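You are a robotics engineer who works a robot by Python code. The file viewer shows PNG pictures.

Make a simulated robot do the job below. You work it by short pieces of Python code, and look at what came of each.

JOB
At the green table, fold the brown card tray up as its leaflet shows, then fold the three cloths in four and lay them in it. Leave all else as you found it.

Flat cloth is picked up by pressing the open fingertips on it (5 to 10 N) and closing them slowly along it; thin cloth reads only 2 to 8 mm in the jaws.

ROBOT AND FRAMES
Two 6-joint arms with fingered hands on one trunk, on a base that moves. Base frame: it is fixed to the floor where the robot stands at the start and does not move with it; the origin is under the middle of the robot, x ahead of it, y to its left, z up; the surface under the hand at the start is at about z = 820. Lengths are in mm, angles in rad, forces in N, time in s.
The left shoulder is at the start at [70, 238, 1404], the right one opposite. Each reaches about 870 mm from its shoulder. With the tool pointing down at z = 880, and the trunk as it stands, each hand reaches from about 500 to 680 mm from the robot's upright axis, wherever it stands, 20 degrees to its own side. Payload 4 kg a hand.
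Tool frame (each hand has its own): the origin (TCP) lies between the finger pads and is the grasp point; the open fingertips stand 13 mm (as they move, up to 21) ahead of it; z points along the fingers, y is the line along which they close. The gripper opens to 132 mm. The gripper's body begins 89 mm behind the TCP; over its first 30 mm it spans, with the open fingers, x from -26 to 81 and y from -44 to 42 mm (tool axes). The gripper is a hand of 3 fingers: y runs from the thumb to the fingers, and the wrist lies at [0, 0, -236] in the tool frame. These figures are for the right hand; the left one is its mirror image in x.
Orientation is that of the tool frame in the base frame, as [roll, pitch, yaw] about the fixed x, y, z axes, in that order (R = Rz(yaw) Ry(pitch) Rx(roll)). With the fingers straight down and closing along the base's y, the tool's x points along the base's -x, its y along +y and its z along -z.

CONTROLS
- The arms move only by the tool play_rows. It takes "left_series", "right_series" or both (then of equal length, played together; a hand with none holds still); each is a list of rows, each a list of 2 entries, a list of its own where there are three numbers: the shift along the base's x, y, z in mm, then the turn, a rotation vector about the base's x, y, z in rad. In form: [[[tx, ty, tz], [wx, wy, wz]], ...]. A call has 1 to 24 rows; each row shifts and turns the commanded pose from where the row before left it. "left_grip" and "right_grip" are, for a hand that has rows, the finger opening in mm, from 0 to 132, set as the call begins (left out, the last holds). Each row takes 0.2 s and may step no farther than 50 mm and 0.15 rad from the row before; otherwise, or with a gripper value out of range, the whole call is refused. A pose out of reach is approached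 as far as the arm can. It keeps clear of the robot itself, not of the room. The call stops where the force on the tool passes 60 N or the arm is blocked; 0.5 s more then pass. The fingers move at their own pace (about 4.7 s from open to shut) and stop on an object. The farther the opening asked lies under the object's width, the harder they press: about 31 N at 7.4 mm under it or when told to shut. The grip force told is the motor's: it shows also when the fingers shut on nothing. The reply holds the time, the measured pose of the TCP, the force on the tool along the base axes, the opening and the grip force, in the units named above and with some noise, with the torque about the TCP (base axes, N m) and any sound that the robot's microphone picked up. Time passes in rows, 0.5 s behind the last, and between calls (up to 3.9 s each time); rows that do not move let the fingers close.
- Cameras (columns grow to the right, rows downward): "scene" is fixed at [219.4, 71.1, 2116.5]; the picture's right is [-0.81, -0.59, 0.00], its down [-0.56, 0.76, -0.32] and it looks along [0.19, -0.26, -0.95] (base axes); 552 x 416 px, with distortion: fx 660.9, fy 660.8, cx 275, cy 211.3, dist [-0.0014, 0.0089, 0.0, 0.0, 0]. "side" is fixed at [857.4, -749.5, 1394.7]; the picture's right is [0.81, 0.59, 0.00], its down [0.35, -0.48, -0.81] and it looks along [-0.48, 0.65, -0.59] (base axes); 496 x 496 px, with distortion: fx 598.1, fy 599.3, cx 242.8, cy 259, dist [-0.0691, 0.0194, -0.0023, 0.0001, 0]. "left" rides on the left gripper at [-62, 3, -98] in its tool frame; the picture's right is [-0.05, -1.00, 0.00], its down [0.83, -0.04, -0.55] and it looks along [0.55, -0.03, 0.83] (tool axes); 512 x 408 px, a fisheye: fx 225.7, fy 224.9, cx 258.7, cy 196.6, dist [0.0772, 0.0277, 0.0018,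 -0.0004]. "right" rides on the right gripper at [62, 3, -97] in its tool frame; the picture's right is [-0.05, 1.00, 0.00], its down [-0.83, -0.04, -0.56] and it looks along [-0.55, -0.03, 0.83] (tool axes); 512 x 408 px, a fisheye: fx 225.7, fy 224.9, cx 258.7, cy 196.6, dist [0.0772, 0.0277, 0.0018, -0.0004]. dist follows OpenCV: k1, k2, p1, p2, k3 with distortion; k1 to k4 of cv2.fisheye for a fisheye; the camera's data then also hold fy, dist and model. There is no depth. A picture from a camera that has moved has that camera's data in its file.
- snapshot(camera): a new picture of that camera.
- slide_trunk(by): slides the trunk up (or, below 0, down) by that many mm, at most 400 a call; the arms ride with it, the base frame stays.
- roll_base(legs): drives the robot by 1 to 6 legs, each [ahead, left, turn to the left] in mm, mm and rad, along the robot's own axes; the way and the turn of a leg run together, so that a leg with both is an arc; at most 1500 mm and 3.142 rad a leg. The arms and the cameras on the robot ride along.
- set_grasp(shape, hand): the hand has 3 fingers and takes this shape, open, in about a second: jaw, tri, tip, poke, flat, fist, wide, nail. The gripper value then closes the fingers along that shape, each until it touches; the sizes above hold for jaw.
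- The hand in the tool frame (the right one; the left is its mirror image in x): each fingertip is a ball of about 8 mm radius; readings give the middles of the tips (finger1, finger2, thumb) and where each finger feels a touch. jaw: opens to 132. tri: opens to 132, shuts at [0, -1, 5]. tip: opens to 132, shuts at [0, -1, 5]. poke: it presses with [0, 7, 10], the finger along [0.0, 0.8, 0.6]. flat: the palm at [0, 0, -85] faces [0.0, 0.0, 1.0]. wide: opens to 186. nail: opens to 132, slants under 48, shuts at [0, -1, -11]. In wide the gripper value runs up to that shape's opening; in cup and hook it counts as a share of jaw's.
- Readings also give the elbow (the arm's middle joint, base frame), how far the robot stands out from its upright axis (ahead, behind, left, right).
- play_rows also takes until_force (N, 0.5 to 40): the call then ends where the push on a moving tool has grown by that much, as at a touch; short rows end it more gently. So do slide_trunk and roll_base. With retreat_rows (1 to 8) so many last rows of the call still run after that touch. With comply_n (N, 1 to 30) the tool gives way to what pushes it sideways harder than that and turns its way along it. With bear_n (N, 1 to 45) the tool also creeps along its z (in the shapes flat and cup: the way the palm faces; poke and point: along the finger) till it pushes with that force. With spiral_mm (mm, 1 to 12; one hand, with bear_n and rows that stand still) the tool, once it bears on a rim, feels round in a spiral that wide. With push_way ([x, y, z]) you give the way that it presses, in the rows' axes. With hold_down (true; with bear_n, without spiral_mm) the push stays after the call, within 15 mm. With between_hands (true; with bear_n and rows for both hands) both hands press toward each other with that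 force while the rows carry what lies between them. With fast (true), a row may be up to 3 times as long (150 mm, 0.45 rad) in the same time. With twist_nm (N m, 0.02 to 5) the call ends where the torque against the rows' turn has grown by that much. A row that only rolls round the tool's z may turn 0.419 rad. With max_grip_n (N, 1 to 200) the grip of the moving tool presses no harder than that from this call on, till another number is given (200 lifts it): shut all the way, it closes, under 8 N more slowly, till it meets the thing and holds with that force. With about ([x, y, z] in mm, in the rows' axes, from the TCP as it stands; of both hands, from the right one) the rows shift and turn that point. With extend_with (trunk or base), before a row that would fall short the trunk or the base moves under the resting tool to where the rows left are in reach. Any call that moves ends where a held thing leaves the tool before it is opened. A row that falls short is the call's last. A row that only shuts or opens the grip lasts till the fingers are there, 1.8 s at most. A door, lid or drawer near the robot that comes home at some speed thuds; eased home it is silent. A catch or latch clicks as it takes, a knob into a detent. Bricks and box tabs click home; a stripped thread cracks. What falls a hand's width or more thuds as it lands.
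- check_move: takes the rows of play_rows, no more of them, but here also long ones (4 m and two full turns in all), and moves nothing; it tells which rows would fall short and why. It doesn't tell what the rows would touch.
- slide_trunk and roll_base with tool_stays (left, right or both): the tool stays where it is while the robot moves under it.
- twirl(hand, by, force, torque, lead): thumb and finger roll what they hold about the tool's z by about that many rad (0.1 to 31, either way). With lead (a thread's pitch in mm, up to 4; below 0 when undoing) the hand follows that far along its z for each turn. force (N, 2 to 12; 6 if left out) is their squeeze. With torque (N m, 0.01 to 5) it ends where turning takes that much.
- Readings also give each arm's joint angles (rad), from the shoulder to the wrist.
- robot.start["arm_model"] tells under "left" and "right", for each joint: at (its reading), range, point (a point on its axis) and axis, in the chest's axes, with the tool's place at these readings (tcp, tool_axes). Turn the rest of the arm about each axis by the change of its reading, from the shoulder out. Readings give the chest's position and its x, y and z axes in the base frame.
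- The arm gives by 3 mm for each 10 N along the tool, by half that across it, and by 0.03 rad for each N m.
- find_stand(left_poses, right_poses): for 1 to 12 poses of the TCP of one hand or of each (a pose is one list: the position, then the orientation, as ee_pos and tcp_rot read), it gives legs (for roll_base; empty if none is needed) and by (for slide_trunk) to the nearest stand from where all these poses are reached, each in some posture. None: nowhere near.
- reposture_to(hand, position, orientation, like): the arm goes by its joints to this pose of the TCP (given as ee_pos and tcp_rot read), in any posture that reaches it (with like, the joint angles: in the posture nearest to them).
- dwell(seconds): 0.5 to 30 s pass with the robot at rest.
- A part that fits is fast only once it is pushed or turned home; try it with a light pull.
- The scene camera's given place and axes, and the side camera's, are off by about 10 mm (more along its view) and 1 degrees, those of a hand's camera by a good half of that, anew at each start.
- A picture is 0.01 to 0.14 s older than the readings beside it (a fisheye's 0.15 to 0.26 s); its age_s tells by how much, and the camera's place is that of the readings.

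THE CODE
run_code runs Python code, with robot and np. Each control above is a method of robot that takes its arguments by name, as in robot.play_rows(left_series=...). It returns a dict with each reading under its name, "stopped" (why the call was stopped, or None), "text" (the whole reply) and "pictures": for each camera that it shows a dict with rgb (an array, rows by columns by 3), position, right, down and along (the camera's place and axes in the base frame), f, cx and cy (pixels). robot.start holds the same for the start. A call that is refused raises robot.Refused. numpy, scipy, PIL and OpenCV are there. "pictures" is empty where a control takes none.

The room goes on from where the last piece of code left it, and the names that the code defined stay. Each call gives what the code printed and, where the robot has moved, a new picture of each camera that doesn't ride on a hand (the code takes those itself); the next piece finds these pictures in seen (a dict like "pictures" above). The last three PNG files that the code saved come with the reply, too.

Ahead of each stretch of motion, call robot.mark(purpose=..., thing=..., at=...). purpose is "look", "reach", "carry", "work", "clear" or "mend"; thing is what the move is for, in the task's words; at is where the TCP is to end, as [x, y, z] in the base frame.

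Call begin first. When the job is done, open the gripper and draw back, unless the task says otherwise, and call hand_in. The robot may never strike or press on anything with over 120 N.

Request:
begin()

```text
The code runs in /workdir/runs/start0.
time_s: 0.0
left_ee_pos: [544.3, 237.5, 927.7]
left_tcp_rot: [3.14, -0.002, -3.14]
left_contact_force: [0.0, 0.0, 0.0]
left_ft_torque: [0.0, 0.0, 0.0]
left_finger_gap: 131.9
left_finger_force: 0.0
left_shape: jaw
left_fingertips: [[-12.0, 73.8, 4.9], [11.7, 74.6, 4.5], [-0.2, -75.3, 4.4]]
left_joint angles: [0.421, 0.002, 0.0, 1.379, 0.0, -1.798, 1.571]
left_elbow: [228.0, 238.0, 1123.0]
right_ee_pos: [317.6, -367.1, 1025.7]
right_tcp_rot: [3.14, -0.002, -3.142]
right_contact_force: [0.0, 0.0, 0.0]
right_ft_torque: [0.0, 0.0, 0.0]
right_finger_gap: 131.9
right_finger_force: 0.1
right_shape: jaw
right_fingertips: [[12.7, 74.9, 5.8], [-12.2, 74.4, 5.3], [-0.1, -75.2, 4.4]]
right_joint angles: [-0.478, 1.482, 0.0, 2.314, 1.175, -1.281, -0.791]
right_elbow: [83.0, -557.0, 1364.0]
trunk travel left (down, up): [-849.0, 91.0]
robot x, y, heading: [2.3, 0.9, 0.001]
stands out: [630.0, 240.0, 320.0, 630.0]
chest position: [2.9, -1.3, 1403.3]
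chest axes: [[1.0, 0.0, -0.0021], [0.0, 1.0, 0.0009], [0.0021, -0.0009, 1.0]]
at 0 s; pictures: scene, side
```

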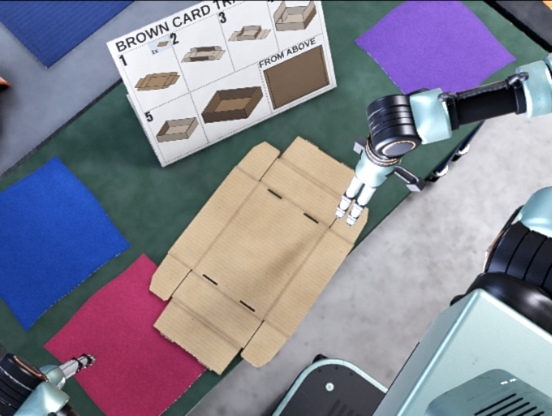

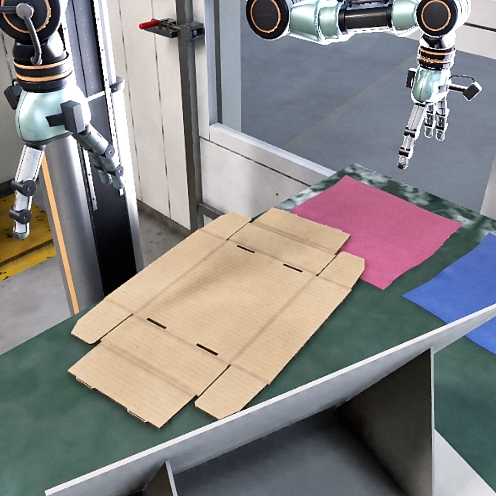

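```python
from PIL import Image
import cv2, json
print(robot.start.keys())
P=robot.start['pictures']
for k,v in P.items():
    print(k,{a:(b if a!='rgb' else b.shape) for a,b in v.items()})
def save(name,rgb,box=None,s=2):
    im=Image.fromarray(np.asarray(rgb).astype(np.uint8))
    if box: im=im.crop(box)
    im=im.resize((int(im.width*s),int(im.height*s)),Image.LANCZOS)
    im.save(name)
save('a.png',P['scene']['rgb'],(90,0,350,180),5)
save('b.png',P['scene']['rgb'],None,2.5)
save('c.png',P['side']['rgb'],None,2.5)
print(robot.start['arm_model'])
```

```text
dict_keys(['stopped', 'text', 'time_s', 'left_ee_pos', 'left_tcp_rot', 'left_contact_force', 'left_ft_torque', 'left_finger_gap', 'left_finger_force', 'left_shape', 'left_fingertips', 'left_joint angles', 'left_elbow', 'right_ee_pos', 'right_tcp_rot', 'right_contact_force', 'right_ft_torque', 'right_finger_gap', 'right_finger_force', 'right_shape', 'right_fingertips', 'right_joint angles', 'right_elbow', 'trunk travel left (down, up)', 'robot x, y, heading', 'stands out', 'chest position', 'chest axes', 'pictures', 'arm_model'])
scene {'position': array([ 219.4,   71.1, 2116.5]), 'right': array([-0.8073, -0.5901,  0.    ]), 'down': array([-0.5591,  0.7649, -0.3198]), 'along': array([ 0.1887, -0.2582, -0.9475]), 'f': 660.9, 'cx': 275.0, 'cy': 211.3, 'fy': 660.8, 'dist': array([-0.0014,  0.0089,  0.    ,  0.    ,  0.    ]), 'model': 'radial', 'age_s': 0.028, 'rgb': (416, 552, 3)}
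right {'position': array([ 255.2, -364. , 1123.8]), 'right': array([ 5.340e-02,  9.986e-01, -7.000e-04]), 'down': array([ 0.831 , -0.0441,  0.5545]), 'along': array([ 0.5537, -0.0302, -0.8322]), 'f': 225.7, 'cx': 258.7, 'cy': 196.6, 'fy': 224.9, 'dist': array([ 0.0772,  0.0277,  0.0018, -0.0004]), 'model': 'fisheye', 'age_s': 0.196, 'rgb': (408, 512, 3)}
left {'position': array([ 606.7,  240.1, 1024.6]), 'right': array([ 5.160e-02, -9.987e-01,  3.000e-04]), 'down': array([-0.8305, -0.0429,  0.5554]), 'along': array([-0.5547, -0.0289, -0.8316]), 'f': 225.7, 'cx': 258.7, 'cy': 196.6, 'fy': 224.9, 'dist': array([ 0.0772,  0.0277,  0.0018, -0.0004]), 'model': 'fisheye', 'age_s': 0.216, 'rgb': (408, 512, 3)}
side {'position': array([ 857.4, -749.5, 1394.7]), 'right': array([0.807 , 0.5905, 0.    ]), 'down': array([ 0.3476, -0.4751, -0.8084]), 'along': array([-0.4774,  0.6524, -0.5887]), 'f': 598.1, 'cx': 242.8, 'cy': 259.0, 'fy': 599.3, 'dist': array([-0.0691,  0.0194, -0.0023,  0.0001,  0.    ]), 'model': 'radial', 'age_s': 0.027, 'rgb': (496, 496, 3)}
{'left': {'at': [0.42028, 0.00105, 0.0, 1.37846, 0.0, -1.79769, 1.57132], 'range': [[-1.15192, 2.96706], [-0.40143, 2.56563], [0.0, 0.0], [0.03491, 2.51327], [-2.86234, 2.86234], [-2.00713, 2.00713], [-3.00197, 3.00197]], 'point': [[67.1, 169.2, 0.4], [67.1, 239.0, 0.4], [106.5, 239.0, -87.4], [225.8, 239.1, -279.8], [330.9, 239.1, -285.9], [539.7, 239.2, -237.0], [539.9, 239.2, -292.0]], 'axis': [[0.0, -1.0, 0.0009], [0.9121, 0.0004, 0.4099], [0.0, 0.0, 0.0], [0.0004, -1.0, -0.0001], [-0.9737, -0.0004, -0.228], [0.0004, -1.0, 0.0], [-0.0031, 0.0, 1.0]], 'slides': [False, False, False, False, False, False, False], 'tcp': [540.5, 239.2, -473.3], 'tool_axes': [[-1.0, -0.001, -0.0031], [-0.001, 1.0, 0.0], [0.0031, 0.0, -1.0]]}, 'right':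 {'at': [-0.47839, 1.48109, 0.0, 2.31413, 1.17443, -1.28107, -0.79098], 'range': [[-1.15192, 2.96706], [-0.40143, 2.56563], [0.0, 0.0], [0.03491, 2.51327], [-2.86234, 2.86234], [-2.00713, 2.00713], [-3.00197, 3.00197]], 'point': [[67.1, -166.6, 0.7], [67.1, -236.4, 0.8], [63.1, -332.2, -6.8], [80.5, -555.7, -38.2], [166.4, -509.6, -77.9], [312.8, -365.1, -138.9], [312.9, -365.1, -193.9]], 'axis': [[0.0, -1.0, 0.0009], [-0.8887, 0.0004, 0.4585], [0.0, 0.0, 0.0], [0.4566, -0.0889, 0.8852], [0.6821, 0.6737, -0.2842], [0.7032, -0.711, 0.002], [0.0025, -0.0004, -1.0]], 'slides': [False, False, False, False, False, False, False], 'tcp': [313.4, -365.2, -375.2], 'tool_axes': [[-1.0, 0.0, -0.0025], [0.0, 1.0, -0.0004], [0.0025, -0.0004, -1.0]]}}
at 0 s; pictures: a.png, b.png, c.png
```

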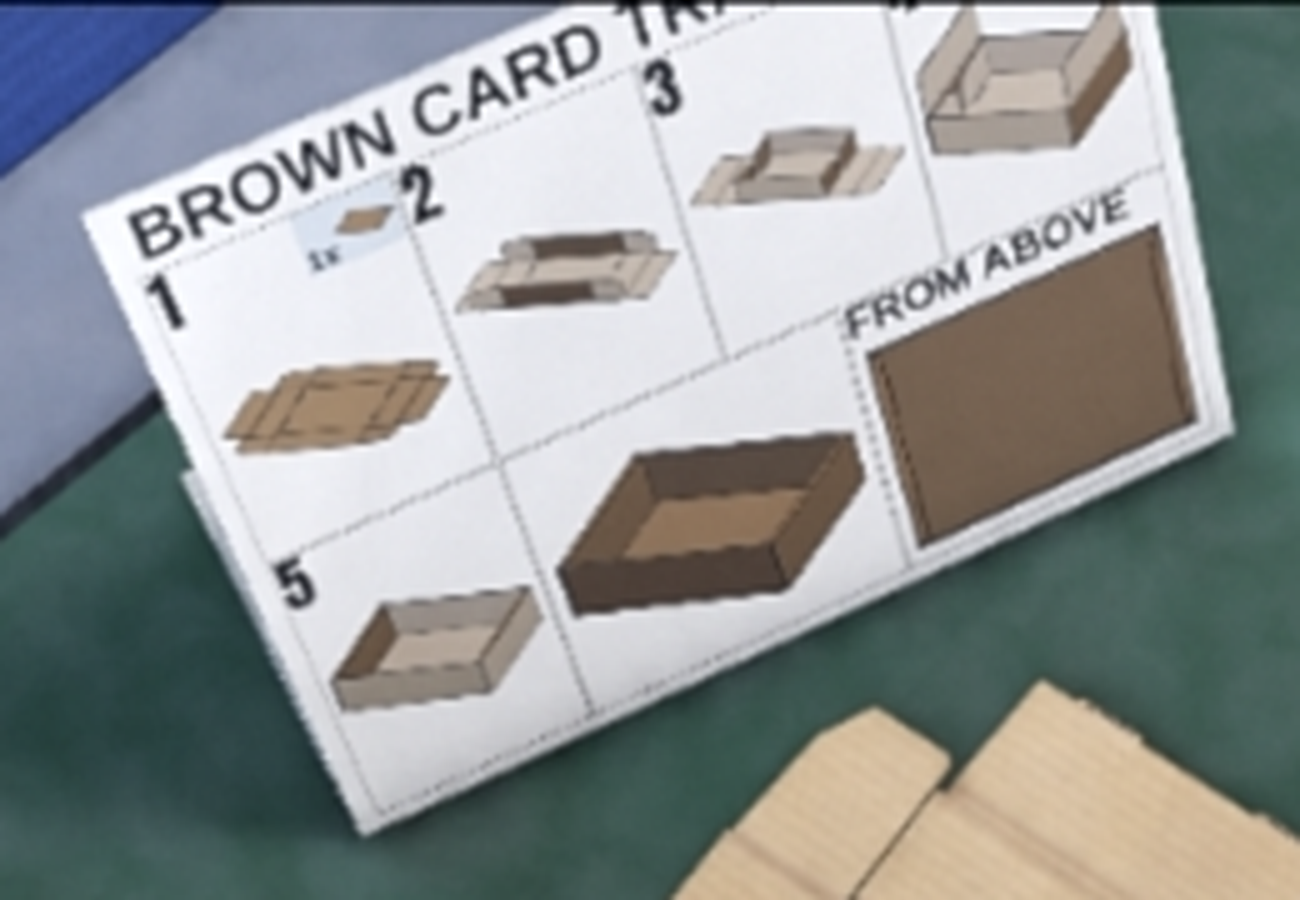

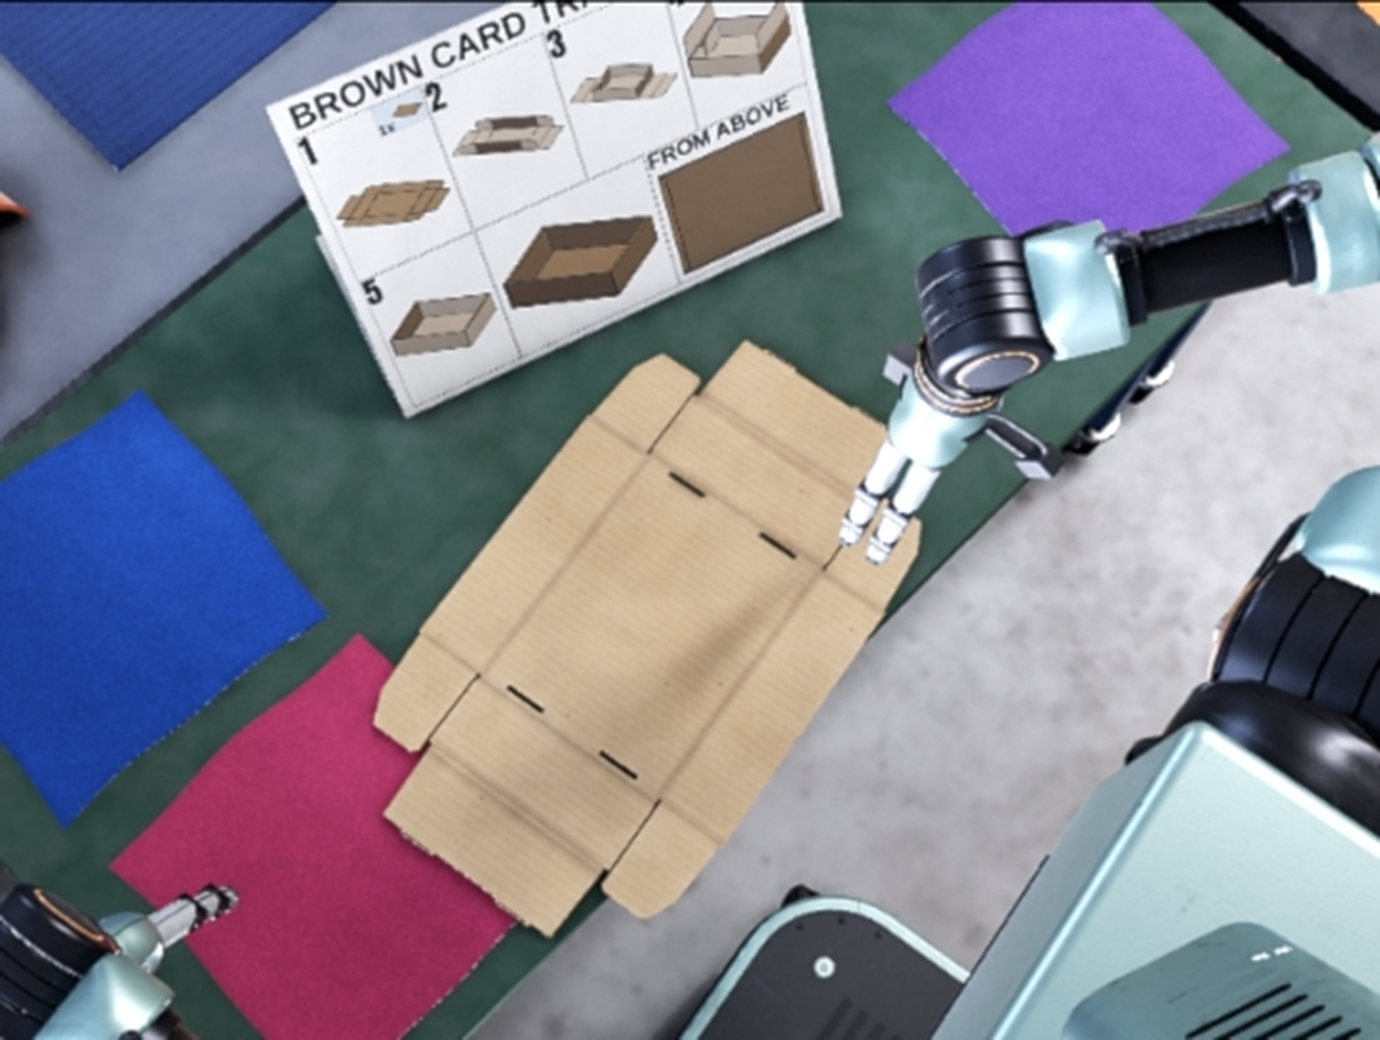

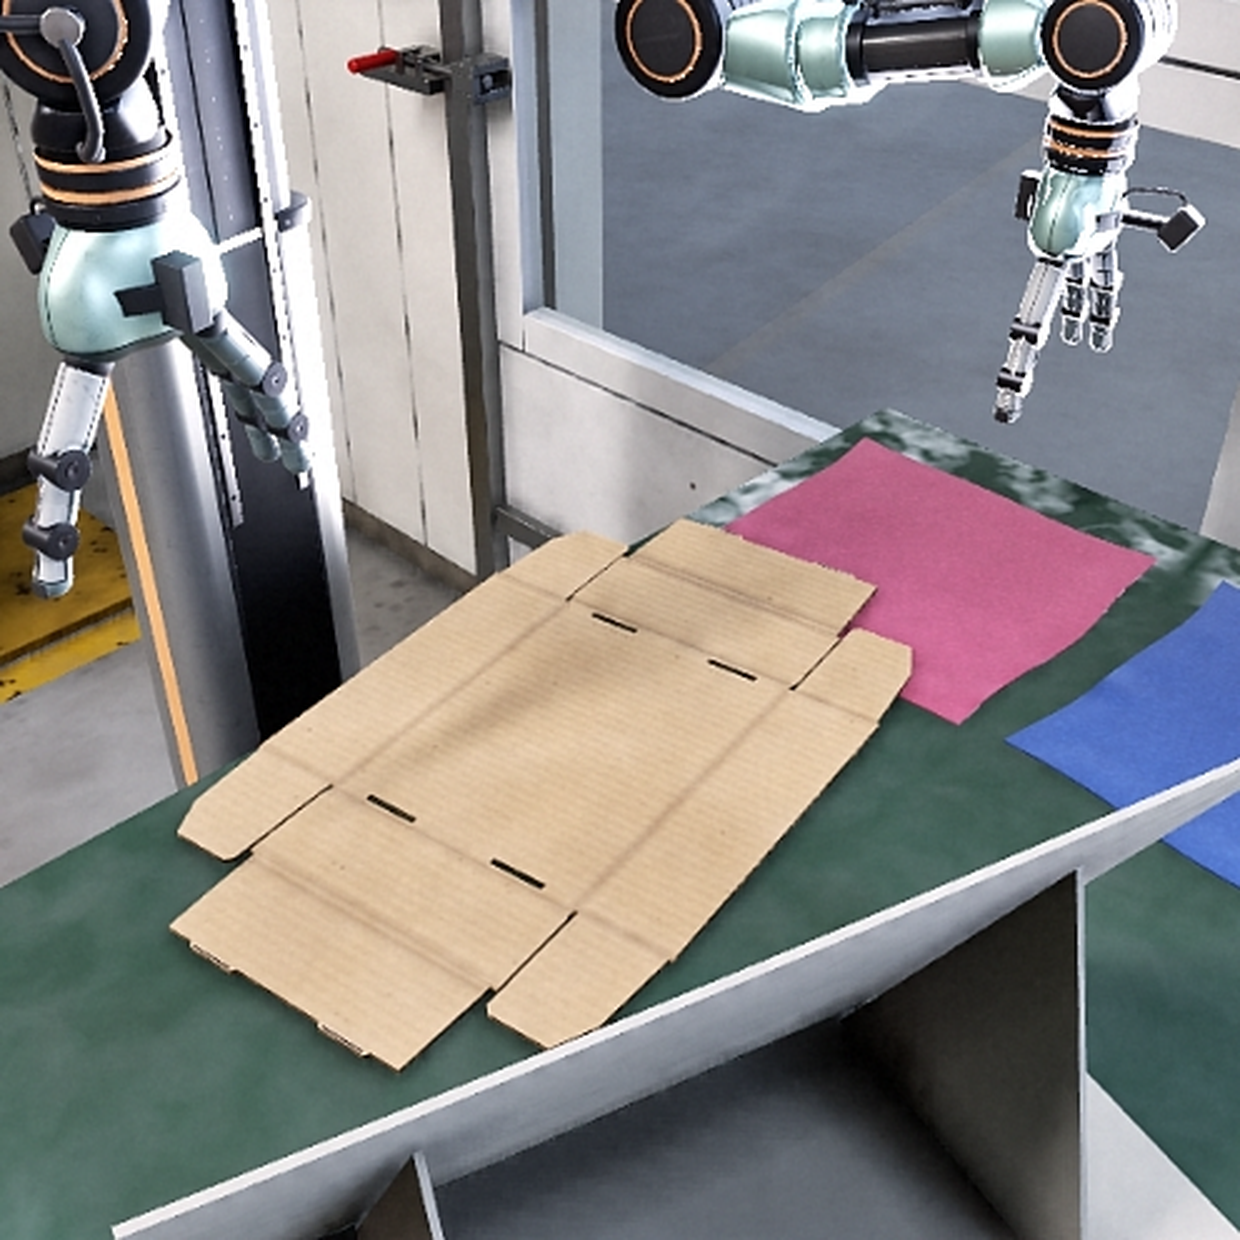

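```python
save('a.png',P['left']['rgb'],None,2.5)
save('b.png',P['right']['rgb'],None,2.5)
def ray(c,uv):
    uv=np.asarray(uv,float).reshape(-1,1,2)
    K=np.array([[c['f'],0,c['cx']],[0,c['fy'],c['cy']],[0,0,1.]])
    if c['model']=='fisheye':
        n=cv2.fisheye.undistortPoints(uv,K,np.array(c['dist'],float)).reshape(-1,2)
    else:
        n=cv2.undistortPoints(uv,K,np.array(c['dist'],float)).reshape(-1,2)
    d=n[:,:1]*c['right']+n[:,1:]*c['down']+c['along']
    return d/np.linalg.norm(d,axis=1,keepdims=True)
def onz(c,uv,z=820):
    d=ray(c,uv); t=(z-c['position'][2])/d[:,2]
    return c['position']+d*t[:,None]
def proj(c,X):
    X=np.asarray(X,float).reshape(-1,3)-c['position']
    Q=np.stack([X@c['right'],X@c['down'],X@c['along']],1)
    K=np.array([[c['f'],0,c['cx']],[0,c['fy'],c['cy']],[0,0,1.]])
    if c['model']=='fisheye':
        r=np.hypot(Q[:,0],Q[:,1]); th=np.arctan2(r,Q[:,2]); k=c['dist']
        td=th*(1+k[0]*th**2+k[1]*th**4+k[2]*th**6+k[3]*th**8)
        return np.stack([c['f']*td*Q[:,0]/r+c['cx'],c['fy']*td*Q[:,1]/r+c['cy']],1)
    p,_=cv2.projectPoints(Q.reshape(-1,1,3),np.zeros(3),np.zeros(3),K,np.array(c['dist'],float))
    return p.reshape(-1,2)
def ortho(c,x0,x1,y0,y1,z=820,s=1.0,grid=50):
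    # picture: up = +x, left = +y
    xs=np.arange(x1,x0,-1/s); ys=np.arange(y1,y0,-1/s)
    X,Y=np.meshgrid(xs,ys,indexing='ij')
    pts=np.stack([X.ravel(),Y.ravel(),np.full(X.size,z)],1)
    uv=proj(c,pts).astype(np.float32).reshape(X.shape+(2,))
    im=cv2.remap(np.ascontiguousarray(c['rgb']).astype(np.uint8),uv[...,0],uv[...,1],cv2.INTER_CUBIC)
    if grid:
        ov=im.copy()
        for x in np.arange(np.ceil(x0/grid)*grid,x1,grid):
            r=int(round((x1-x)*s)); cv2.line(ov,(0,r),(im.shape[1],r),(255,255,0),1)
        for y in np.arange(np.ceil(y0/grid)*grid,y1,grid):
            r=int(round((y1-y)*s)); cv2.line(ov,(r,0),(r,im.shape[0]),(255,255,0),1)
        im=cv2.addWeighted(im,0.75,ov,0.25,0)
        for x in np.arange(np.ceil(x0/grid)*grid,x1,grid):
            r=int(round((x1-x)*s)); cv2.putText(im,'%d'%x,(2,r-2),0,0.4,(255,255,255),1)
        for y in np.arange(np.ceil(y0/grid)*grid,y1,grid):
            r=int(round((y1-y)*s)); cv2.putText(im,'%d'%y,(r+2,12),0,0.4,(255,255,255),1)
    return im
Image.fromarray(ortho(P['scene'],100,1100,-950,550,820,1.0)).save('c.png')
```

```text
at 0 s; pictures: a.png, b.png, c.png
```

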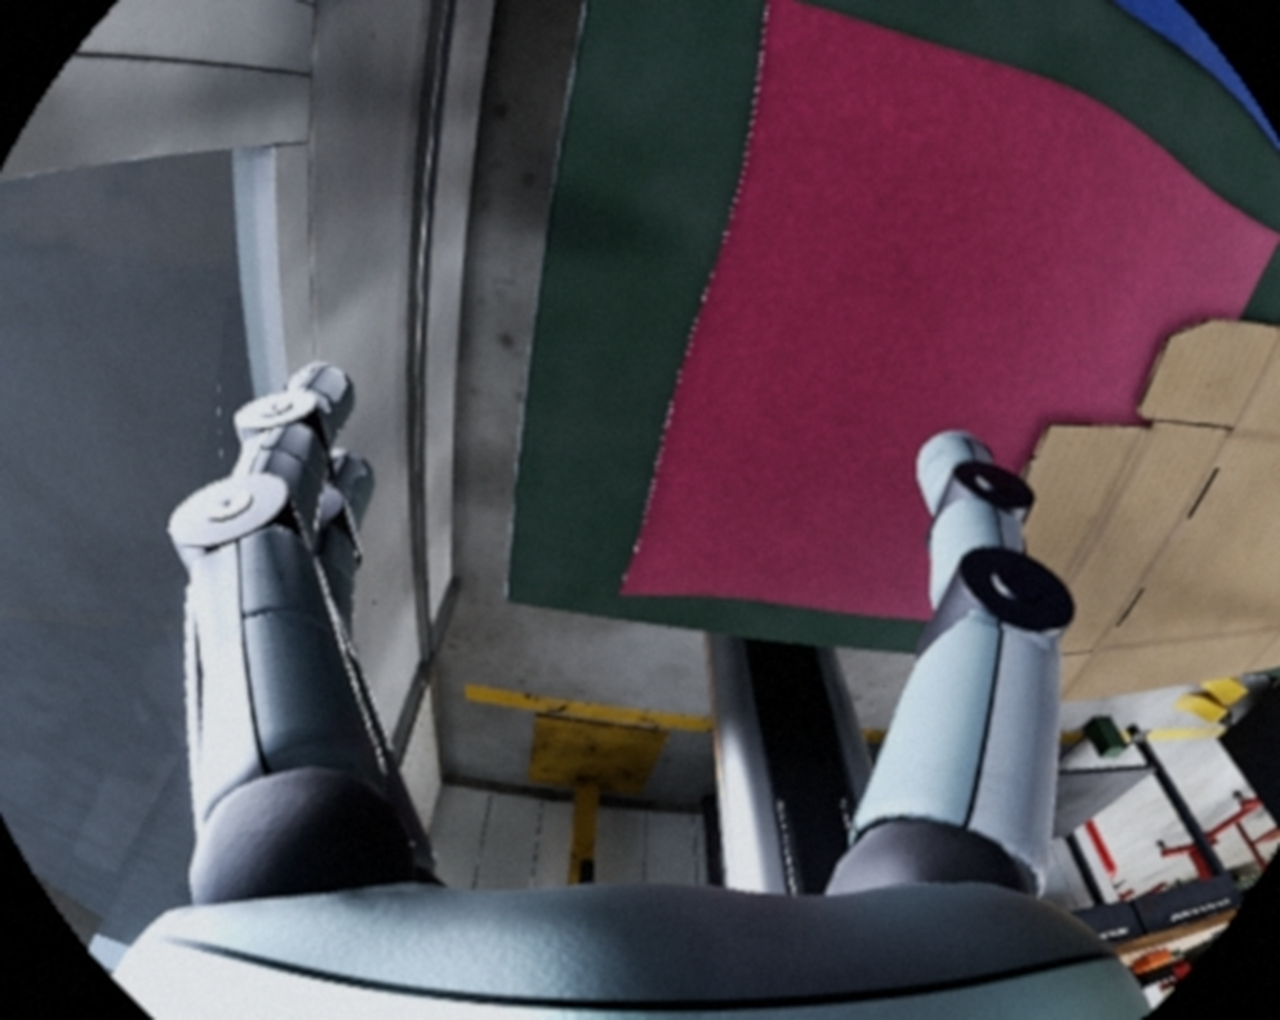

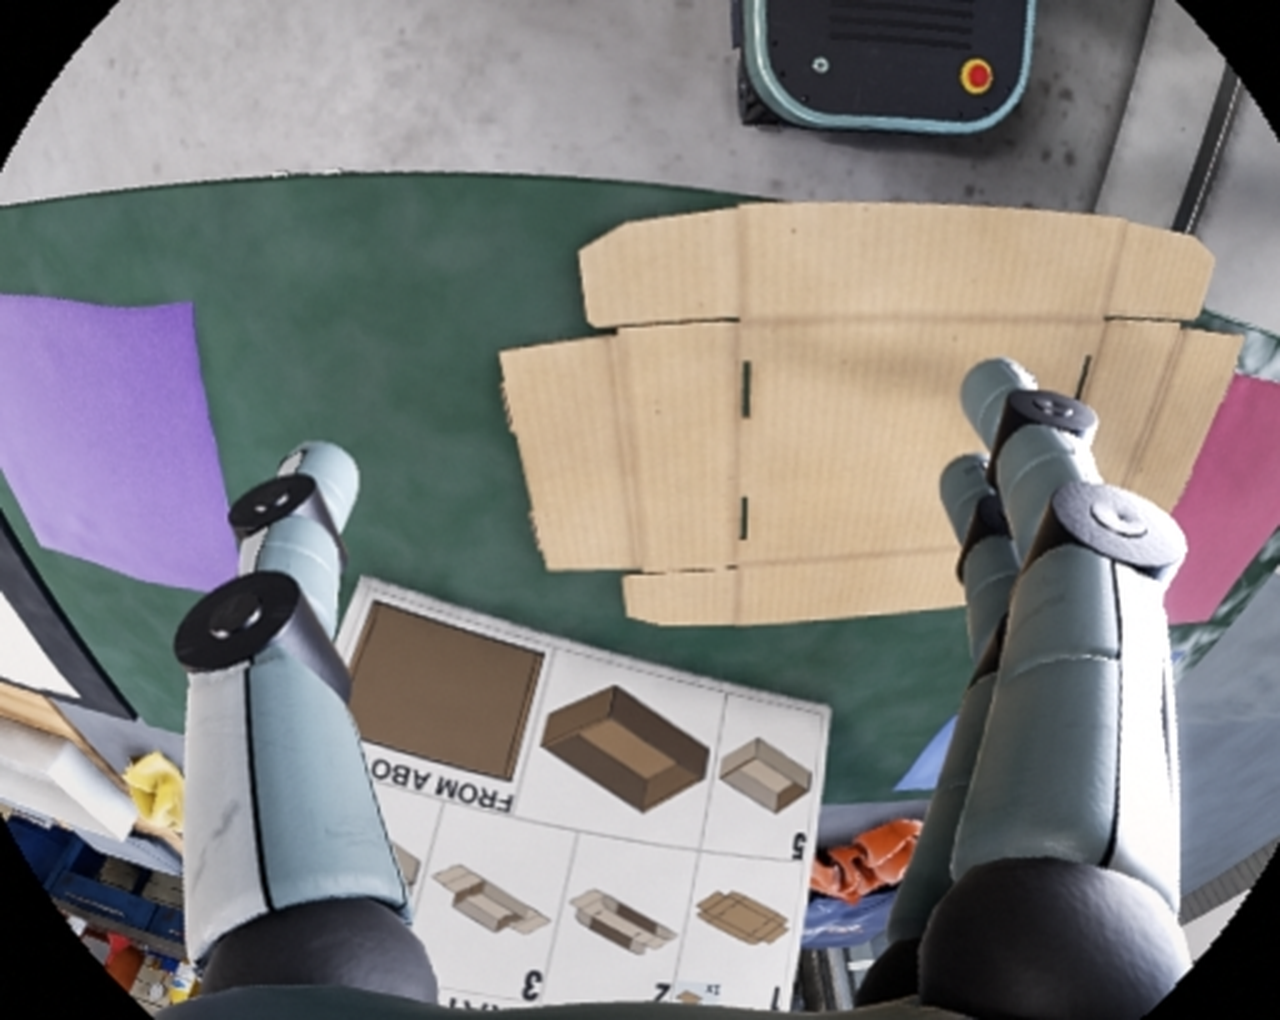

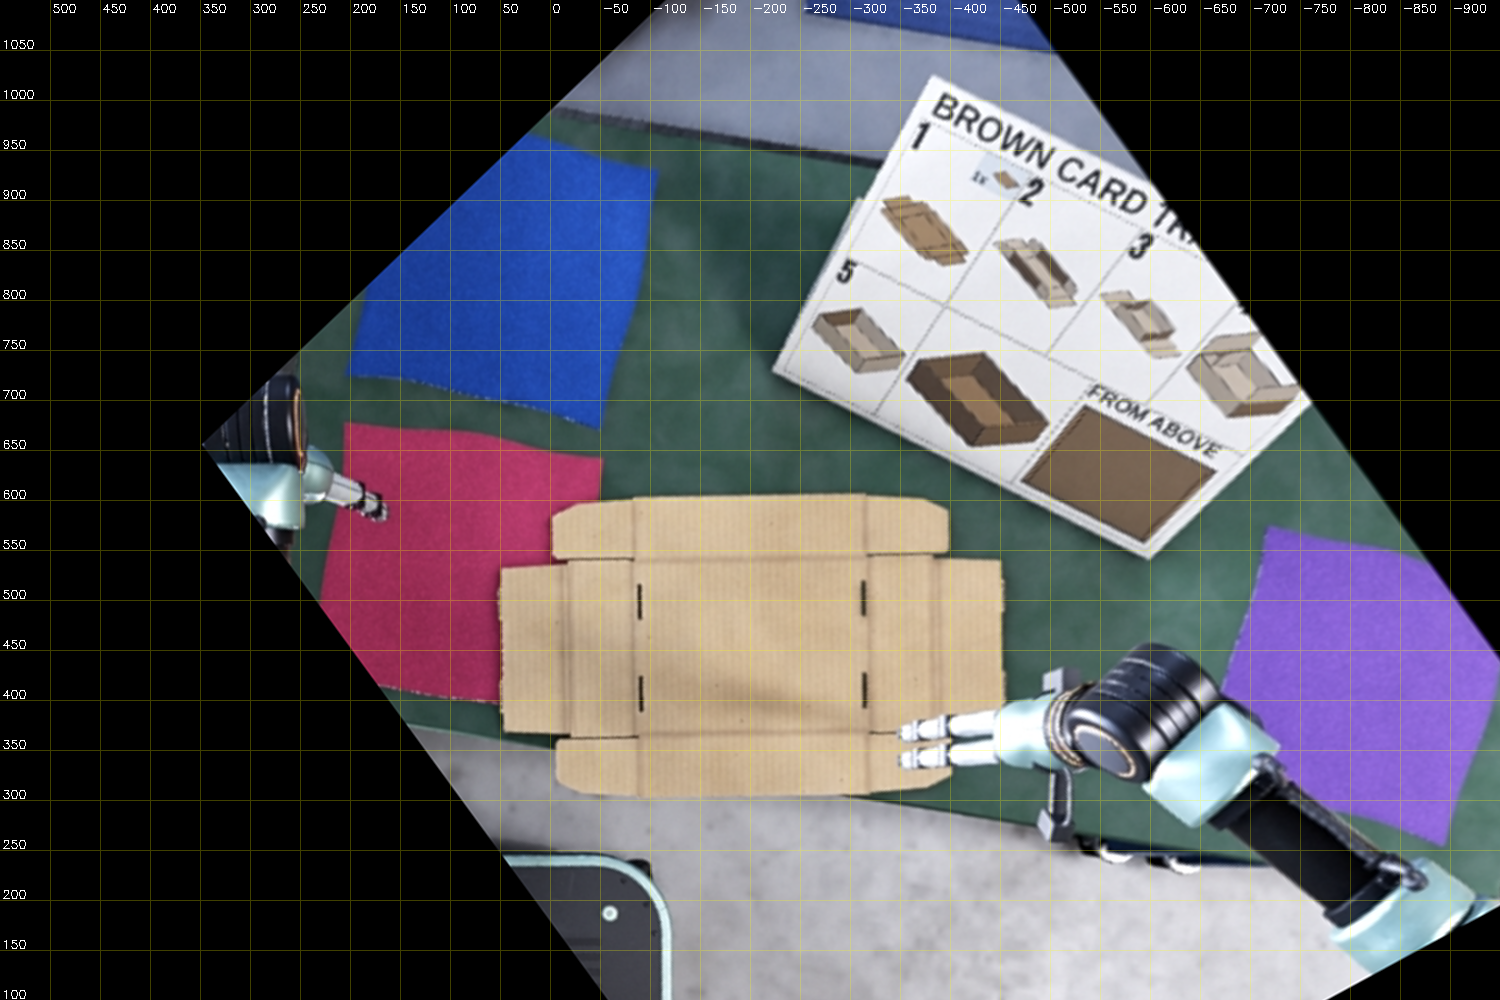

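```python
import time
def snap(cam,n=1):
    ims=[];c=None
    for i in range(n):
        r=robot.snapshot(camera=cam); c=r['pictures'][cam]; ims.append(c['rgb'].astype(np.float32))
    c=dict(c); c['rgb']=np.clip(np.mean(ims,0),0,255).astype(np.uint8)
    return c
t=time.time()
S0={k:snap(k,3) for k in ['scene','side','left','right']}
print(time.time()-t)
r=robot.snapshot(camera='side'); print(r.keys()); print(r['text'])
def crop(c,box,s,name=None,step=20,pts=None,gamma=1.0):
    rgb=c['rgb'] if isinstance(c,dict) else c
    x0,y0,x1,y1=box
    M=np.array([[s,0,-x0*s],[0,s,-y0*s]],float)
    im=cv2.warpAffine(np.ascontiguousarray(rgb),M,(int((x1-x0)*s),int((y1-y0)*s)),flags=cv2.INTER_CUBIC)
    if gamma!=1: im=(255*(im/255.)**gamma).astype(np.uint8)
    if step:
        for x in range(int(np.ceil(x0/step)*step),int(x1),step):
            cv2.line(im,(int((x-x0)*s),0),(int((x-x0)*s),8),(255,255,0),1); cv2.putText(im,str(x),(int((x-x0)*s)+2,20),0,0.4,(255,255,0),1)
        for y in range(int(np.ceil(y0/step)*step),int(y1),step):
            cv2.line(im,(0,int((y-y0)*s)),(8,int((y-y0)*s)),(255,255,0),1); cv2.putText(im,str(y),(10,int((y-y0)*s)+4),0,0.4,(255,255,0),1)
    if pts is not None:
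        for p in pts:
            cv2.circle(im,(int(round((p[0]-x0)*s)),int(round((p[1]-y0)*s))),3,(255,0,0),1)
    if name: Image.fromarray(im).save(name)
    return im
crop(S0['side'],(60,190,380,440),4,'a.png')
crop(S0['scene'],(130,120,390,390),4,'b.png')
crop(S0['right'],(190,60,510,270),4,'c.png')
```

```text
4.796431064605713
dict_keys(['stopped', 'text', 'taken', 'pictures'])
taken
at 0 s; pictures: a.png, b.png, c.png
```

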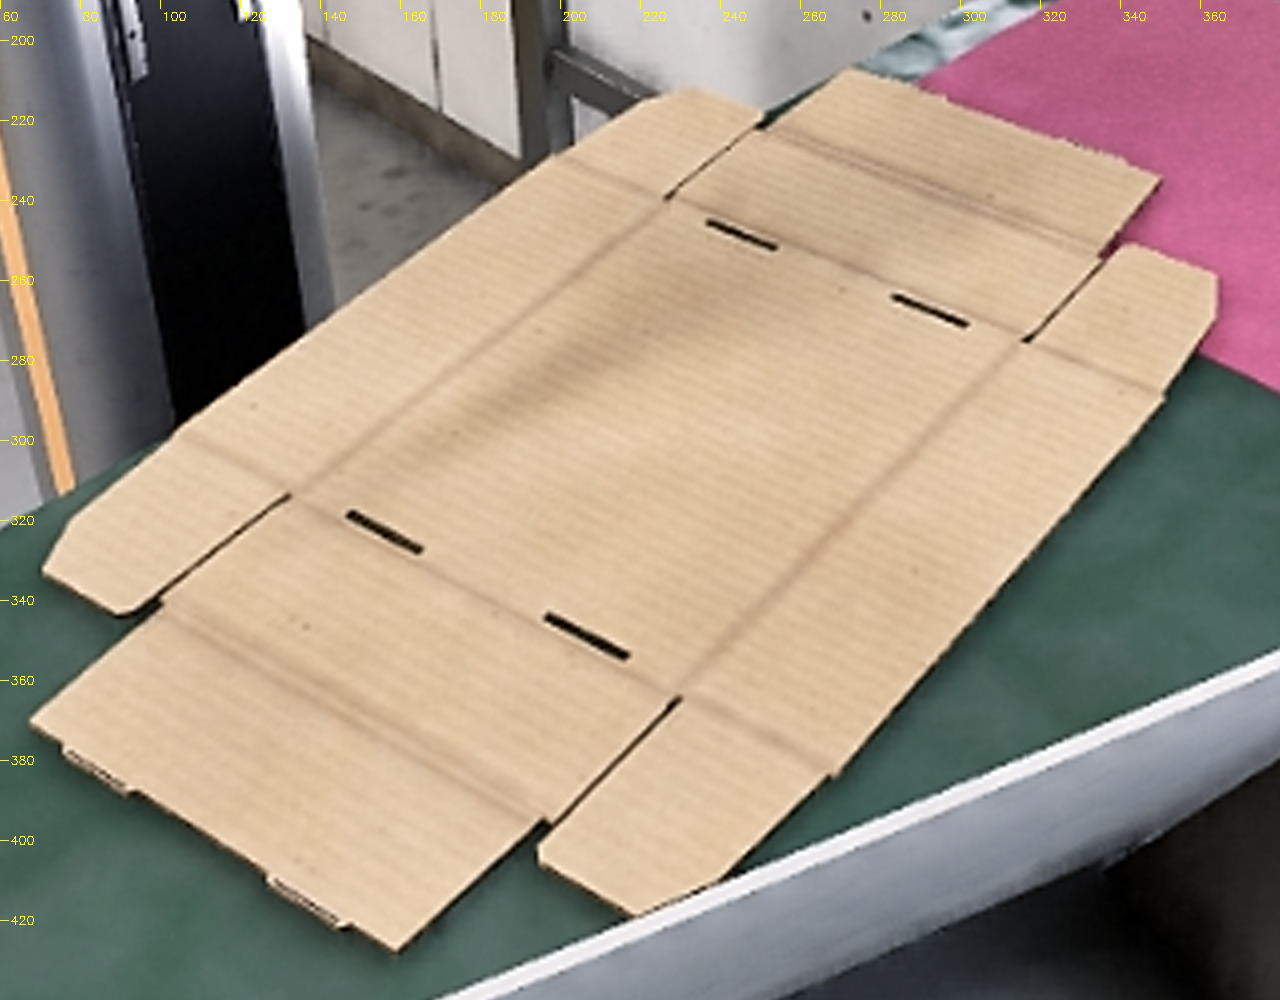

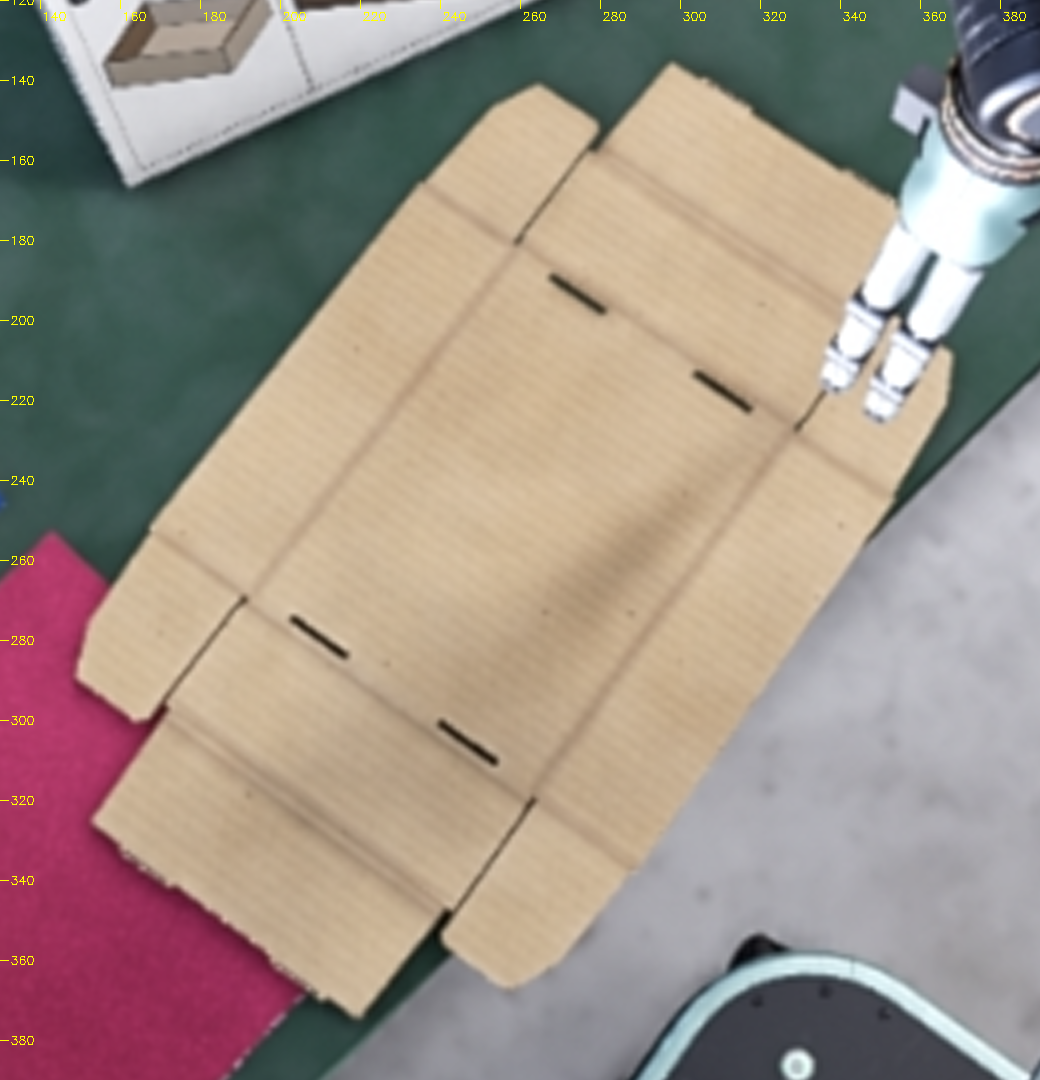

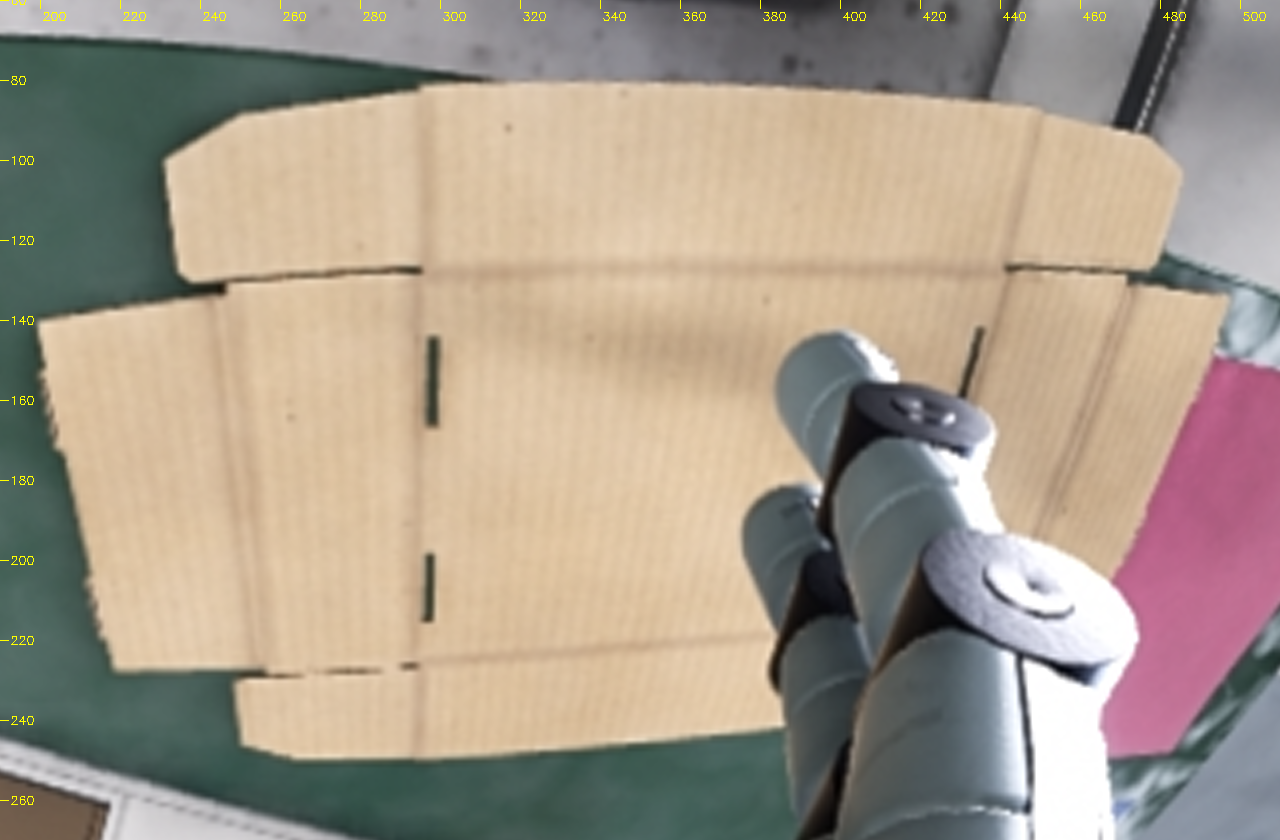

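```python
from scipy.spatial.transform import Rotation as Rot
def Rm(rpy): return Rot.from_euler('xyz',rpy).as_matrix()
st=robot.start
def tips(r,h):
    return np.array(r[h+'_ee_pos'])+np.array(r[h+'_fingertips'])@Rm(r[h+'_tcp_rot']).T
TL=tips(st,'left');TR=tips(st,'right')
print(TL,TR)
crop(S0['left'],(380,60,512,300),5,'a.png')
a=crop(S0['side'],(0,140,140,260),5,None,pts=proj(S0['side'],TR))
b=crop(S0['side'],(360,70,480,190),5,None,pts=proj(S0['side'],TL))
Image.fromarray(np.hstack([a,b])).save('b.png')
a=crop(S0['scene'],(300,160,400,260),6,None,pts=proj(S0['scene'],TR))
b=crop(S0['scene'],(20,316,120,416),6,None,pts=proj(S0['scene'],TL))
Image.fromarray(np.hstack([a,b])).save('c.png')
print(proj(S0['left'],TL),proj(S0['right'],TR))
```

```text
[[556.17284582 311.32671336 922.89355358]
 [532.47245272 312.08832975 923.34222636]
 [544.61087497 162.2075028  923.17968786]] [[ 304.91917903 -292.1856859  1020.0447084 ]
 [ 329.81992157 -292.69662487 1020.49411048]
 [ 317.66033072 -442.29292777 1021.18004712]]
[[122.51535445 164.26083579]
 [131.12434575 200.49165612]
 [386.5657019  194.16950462]] [[394.60787326 161.33841532]
 [383.96929412 199.22313578]
 [131.69355415 193.98426997]]
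at 0 s; pictures: a.png, b.png, c.png
```

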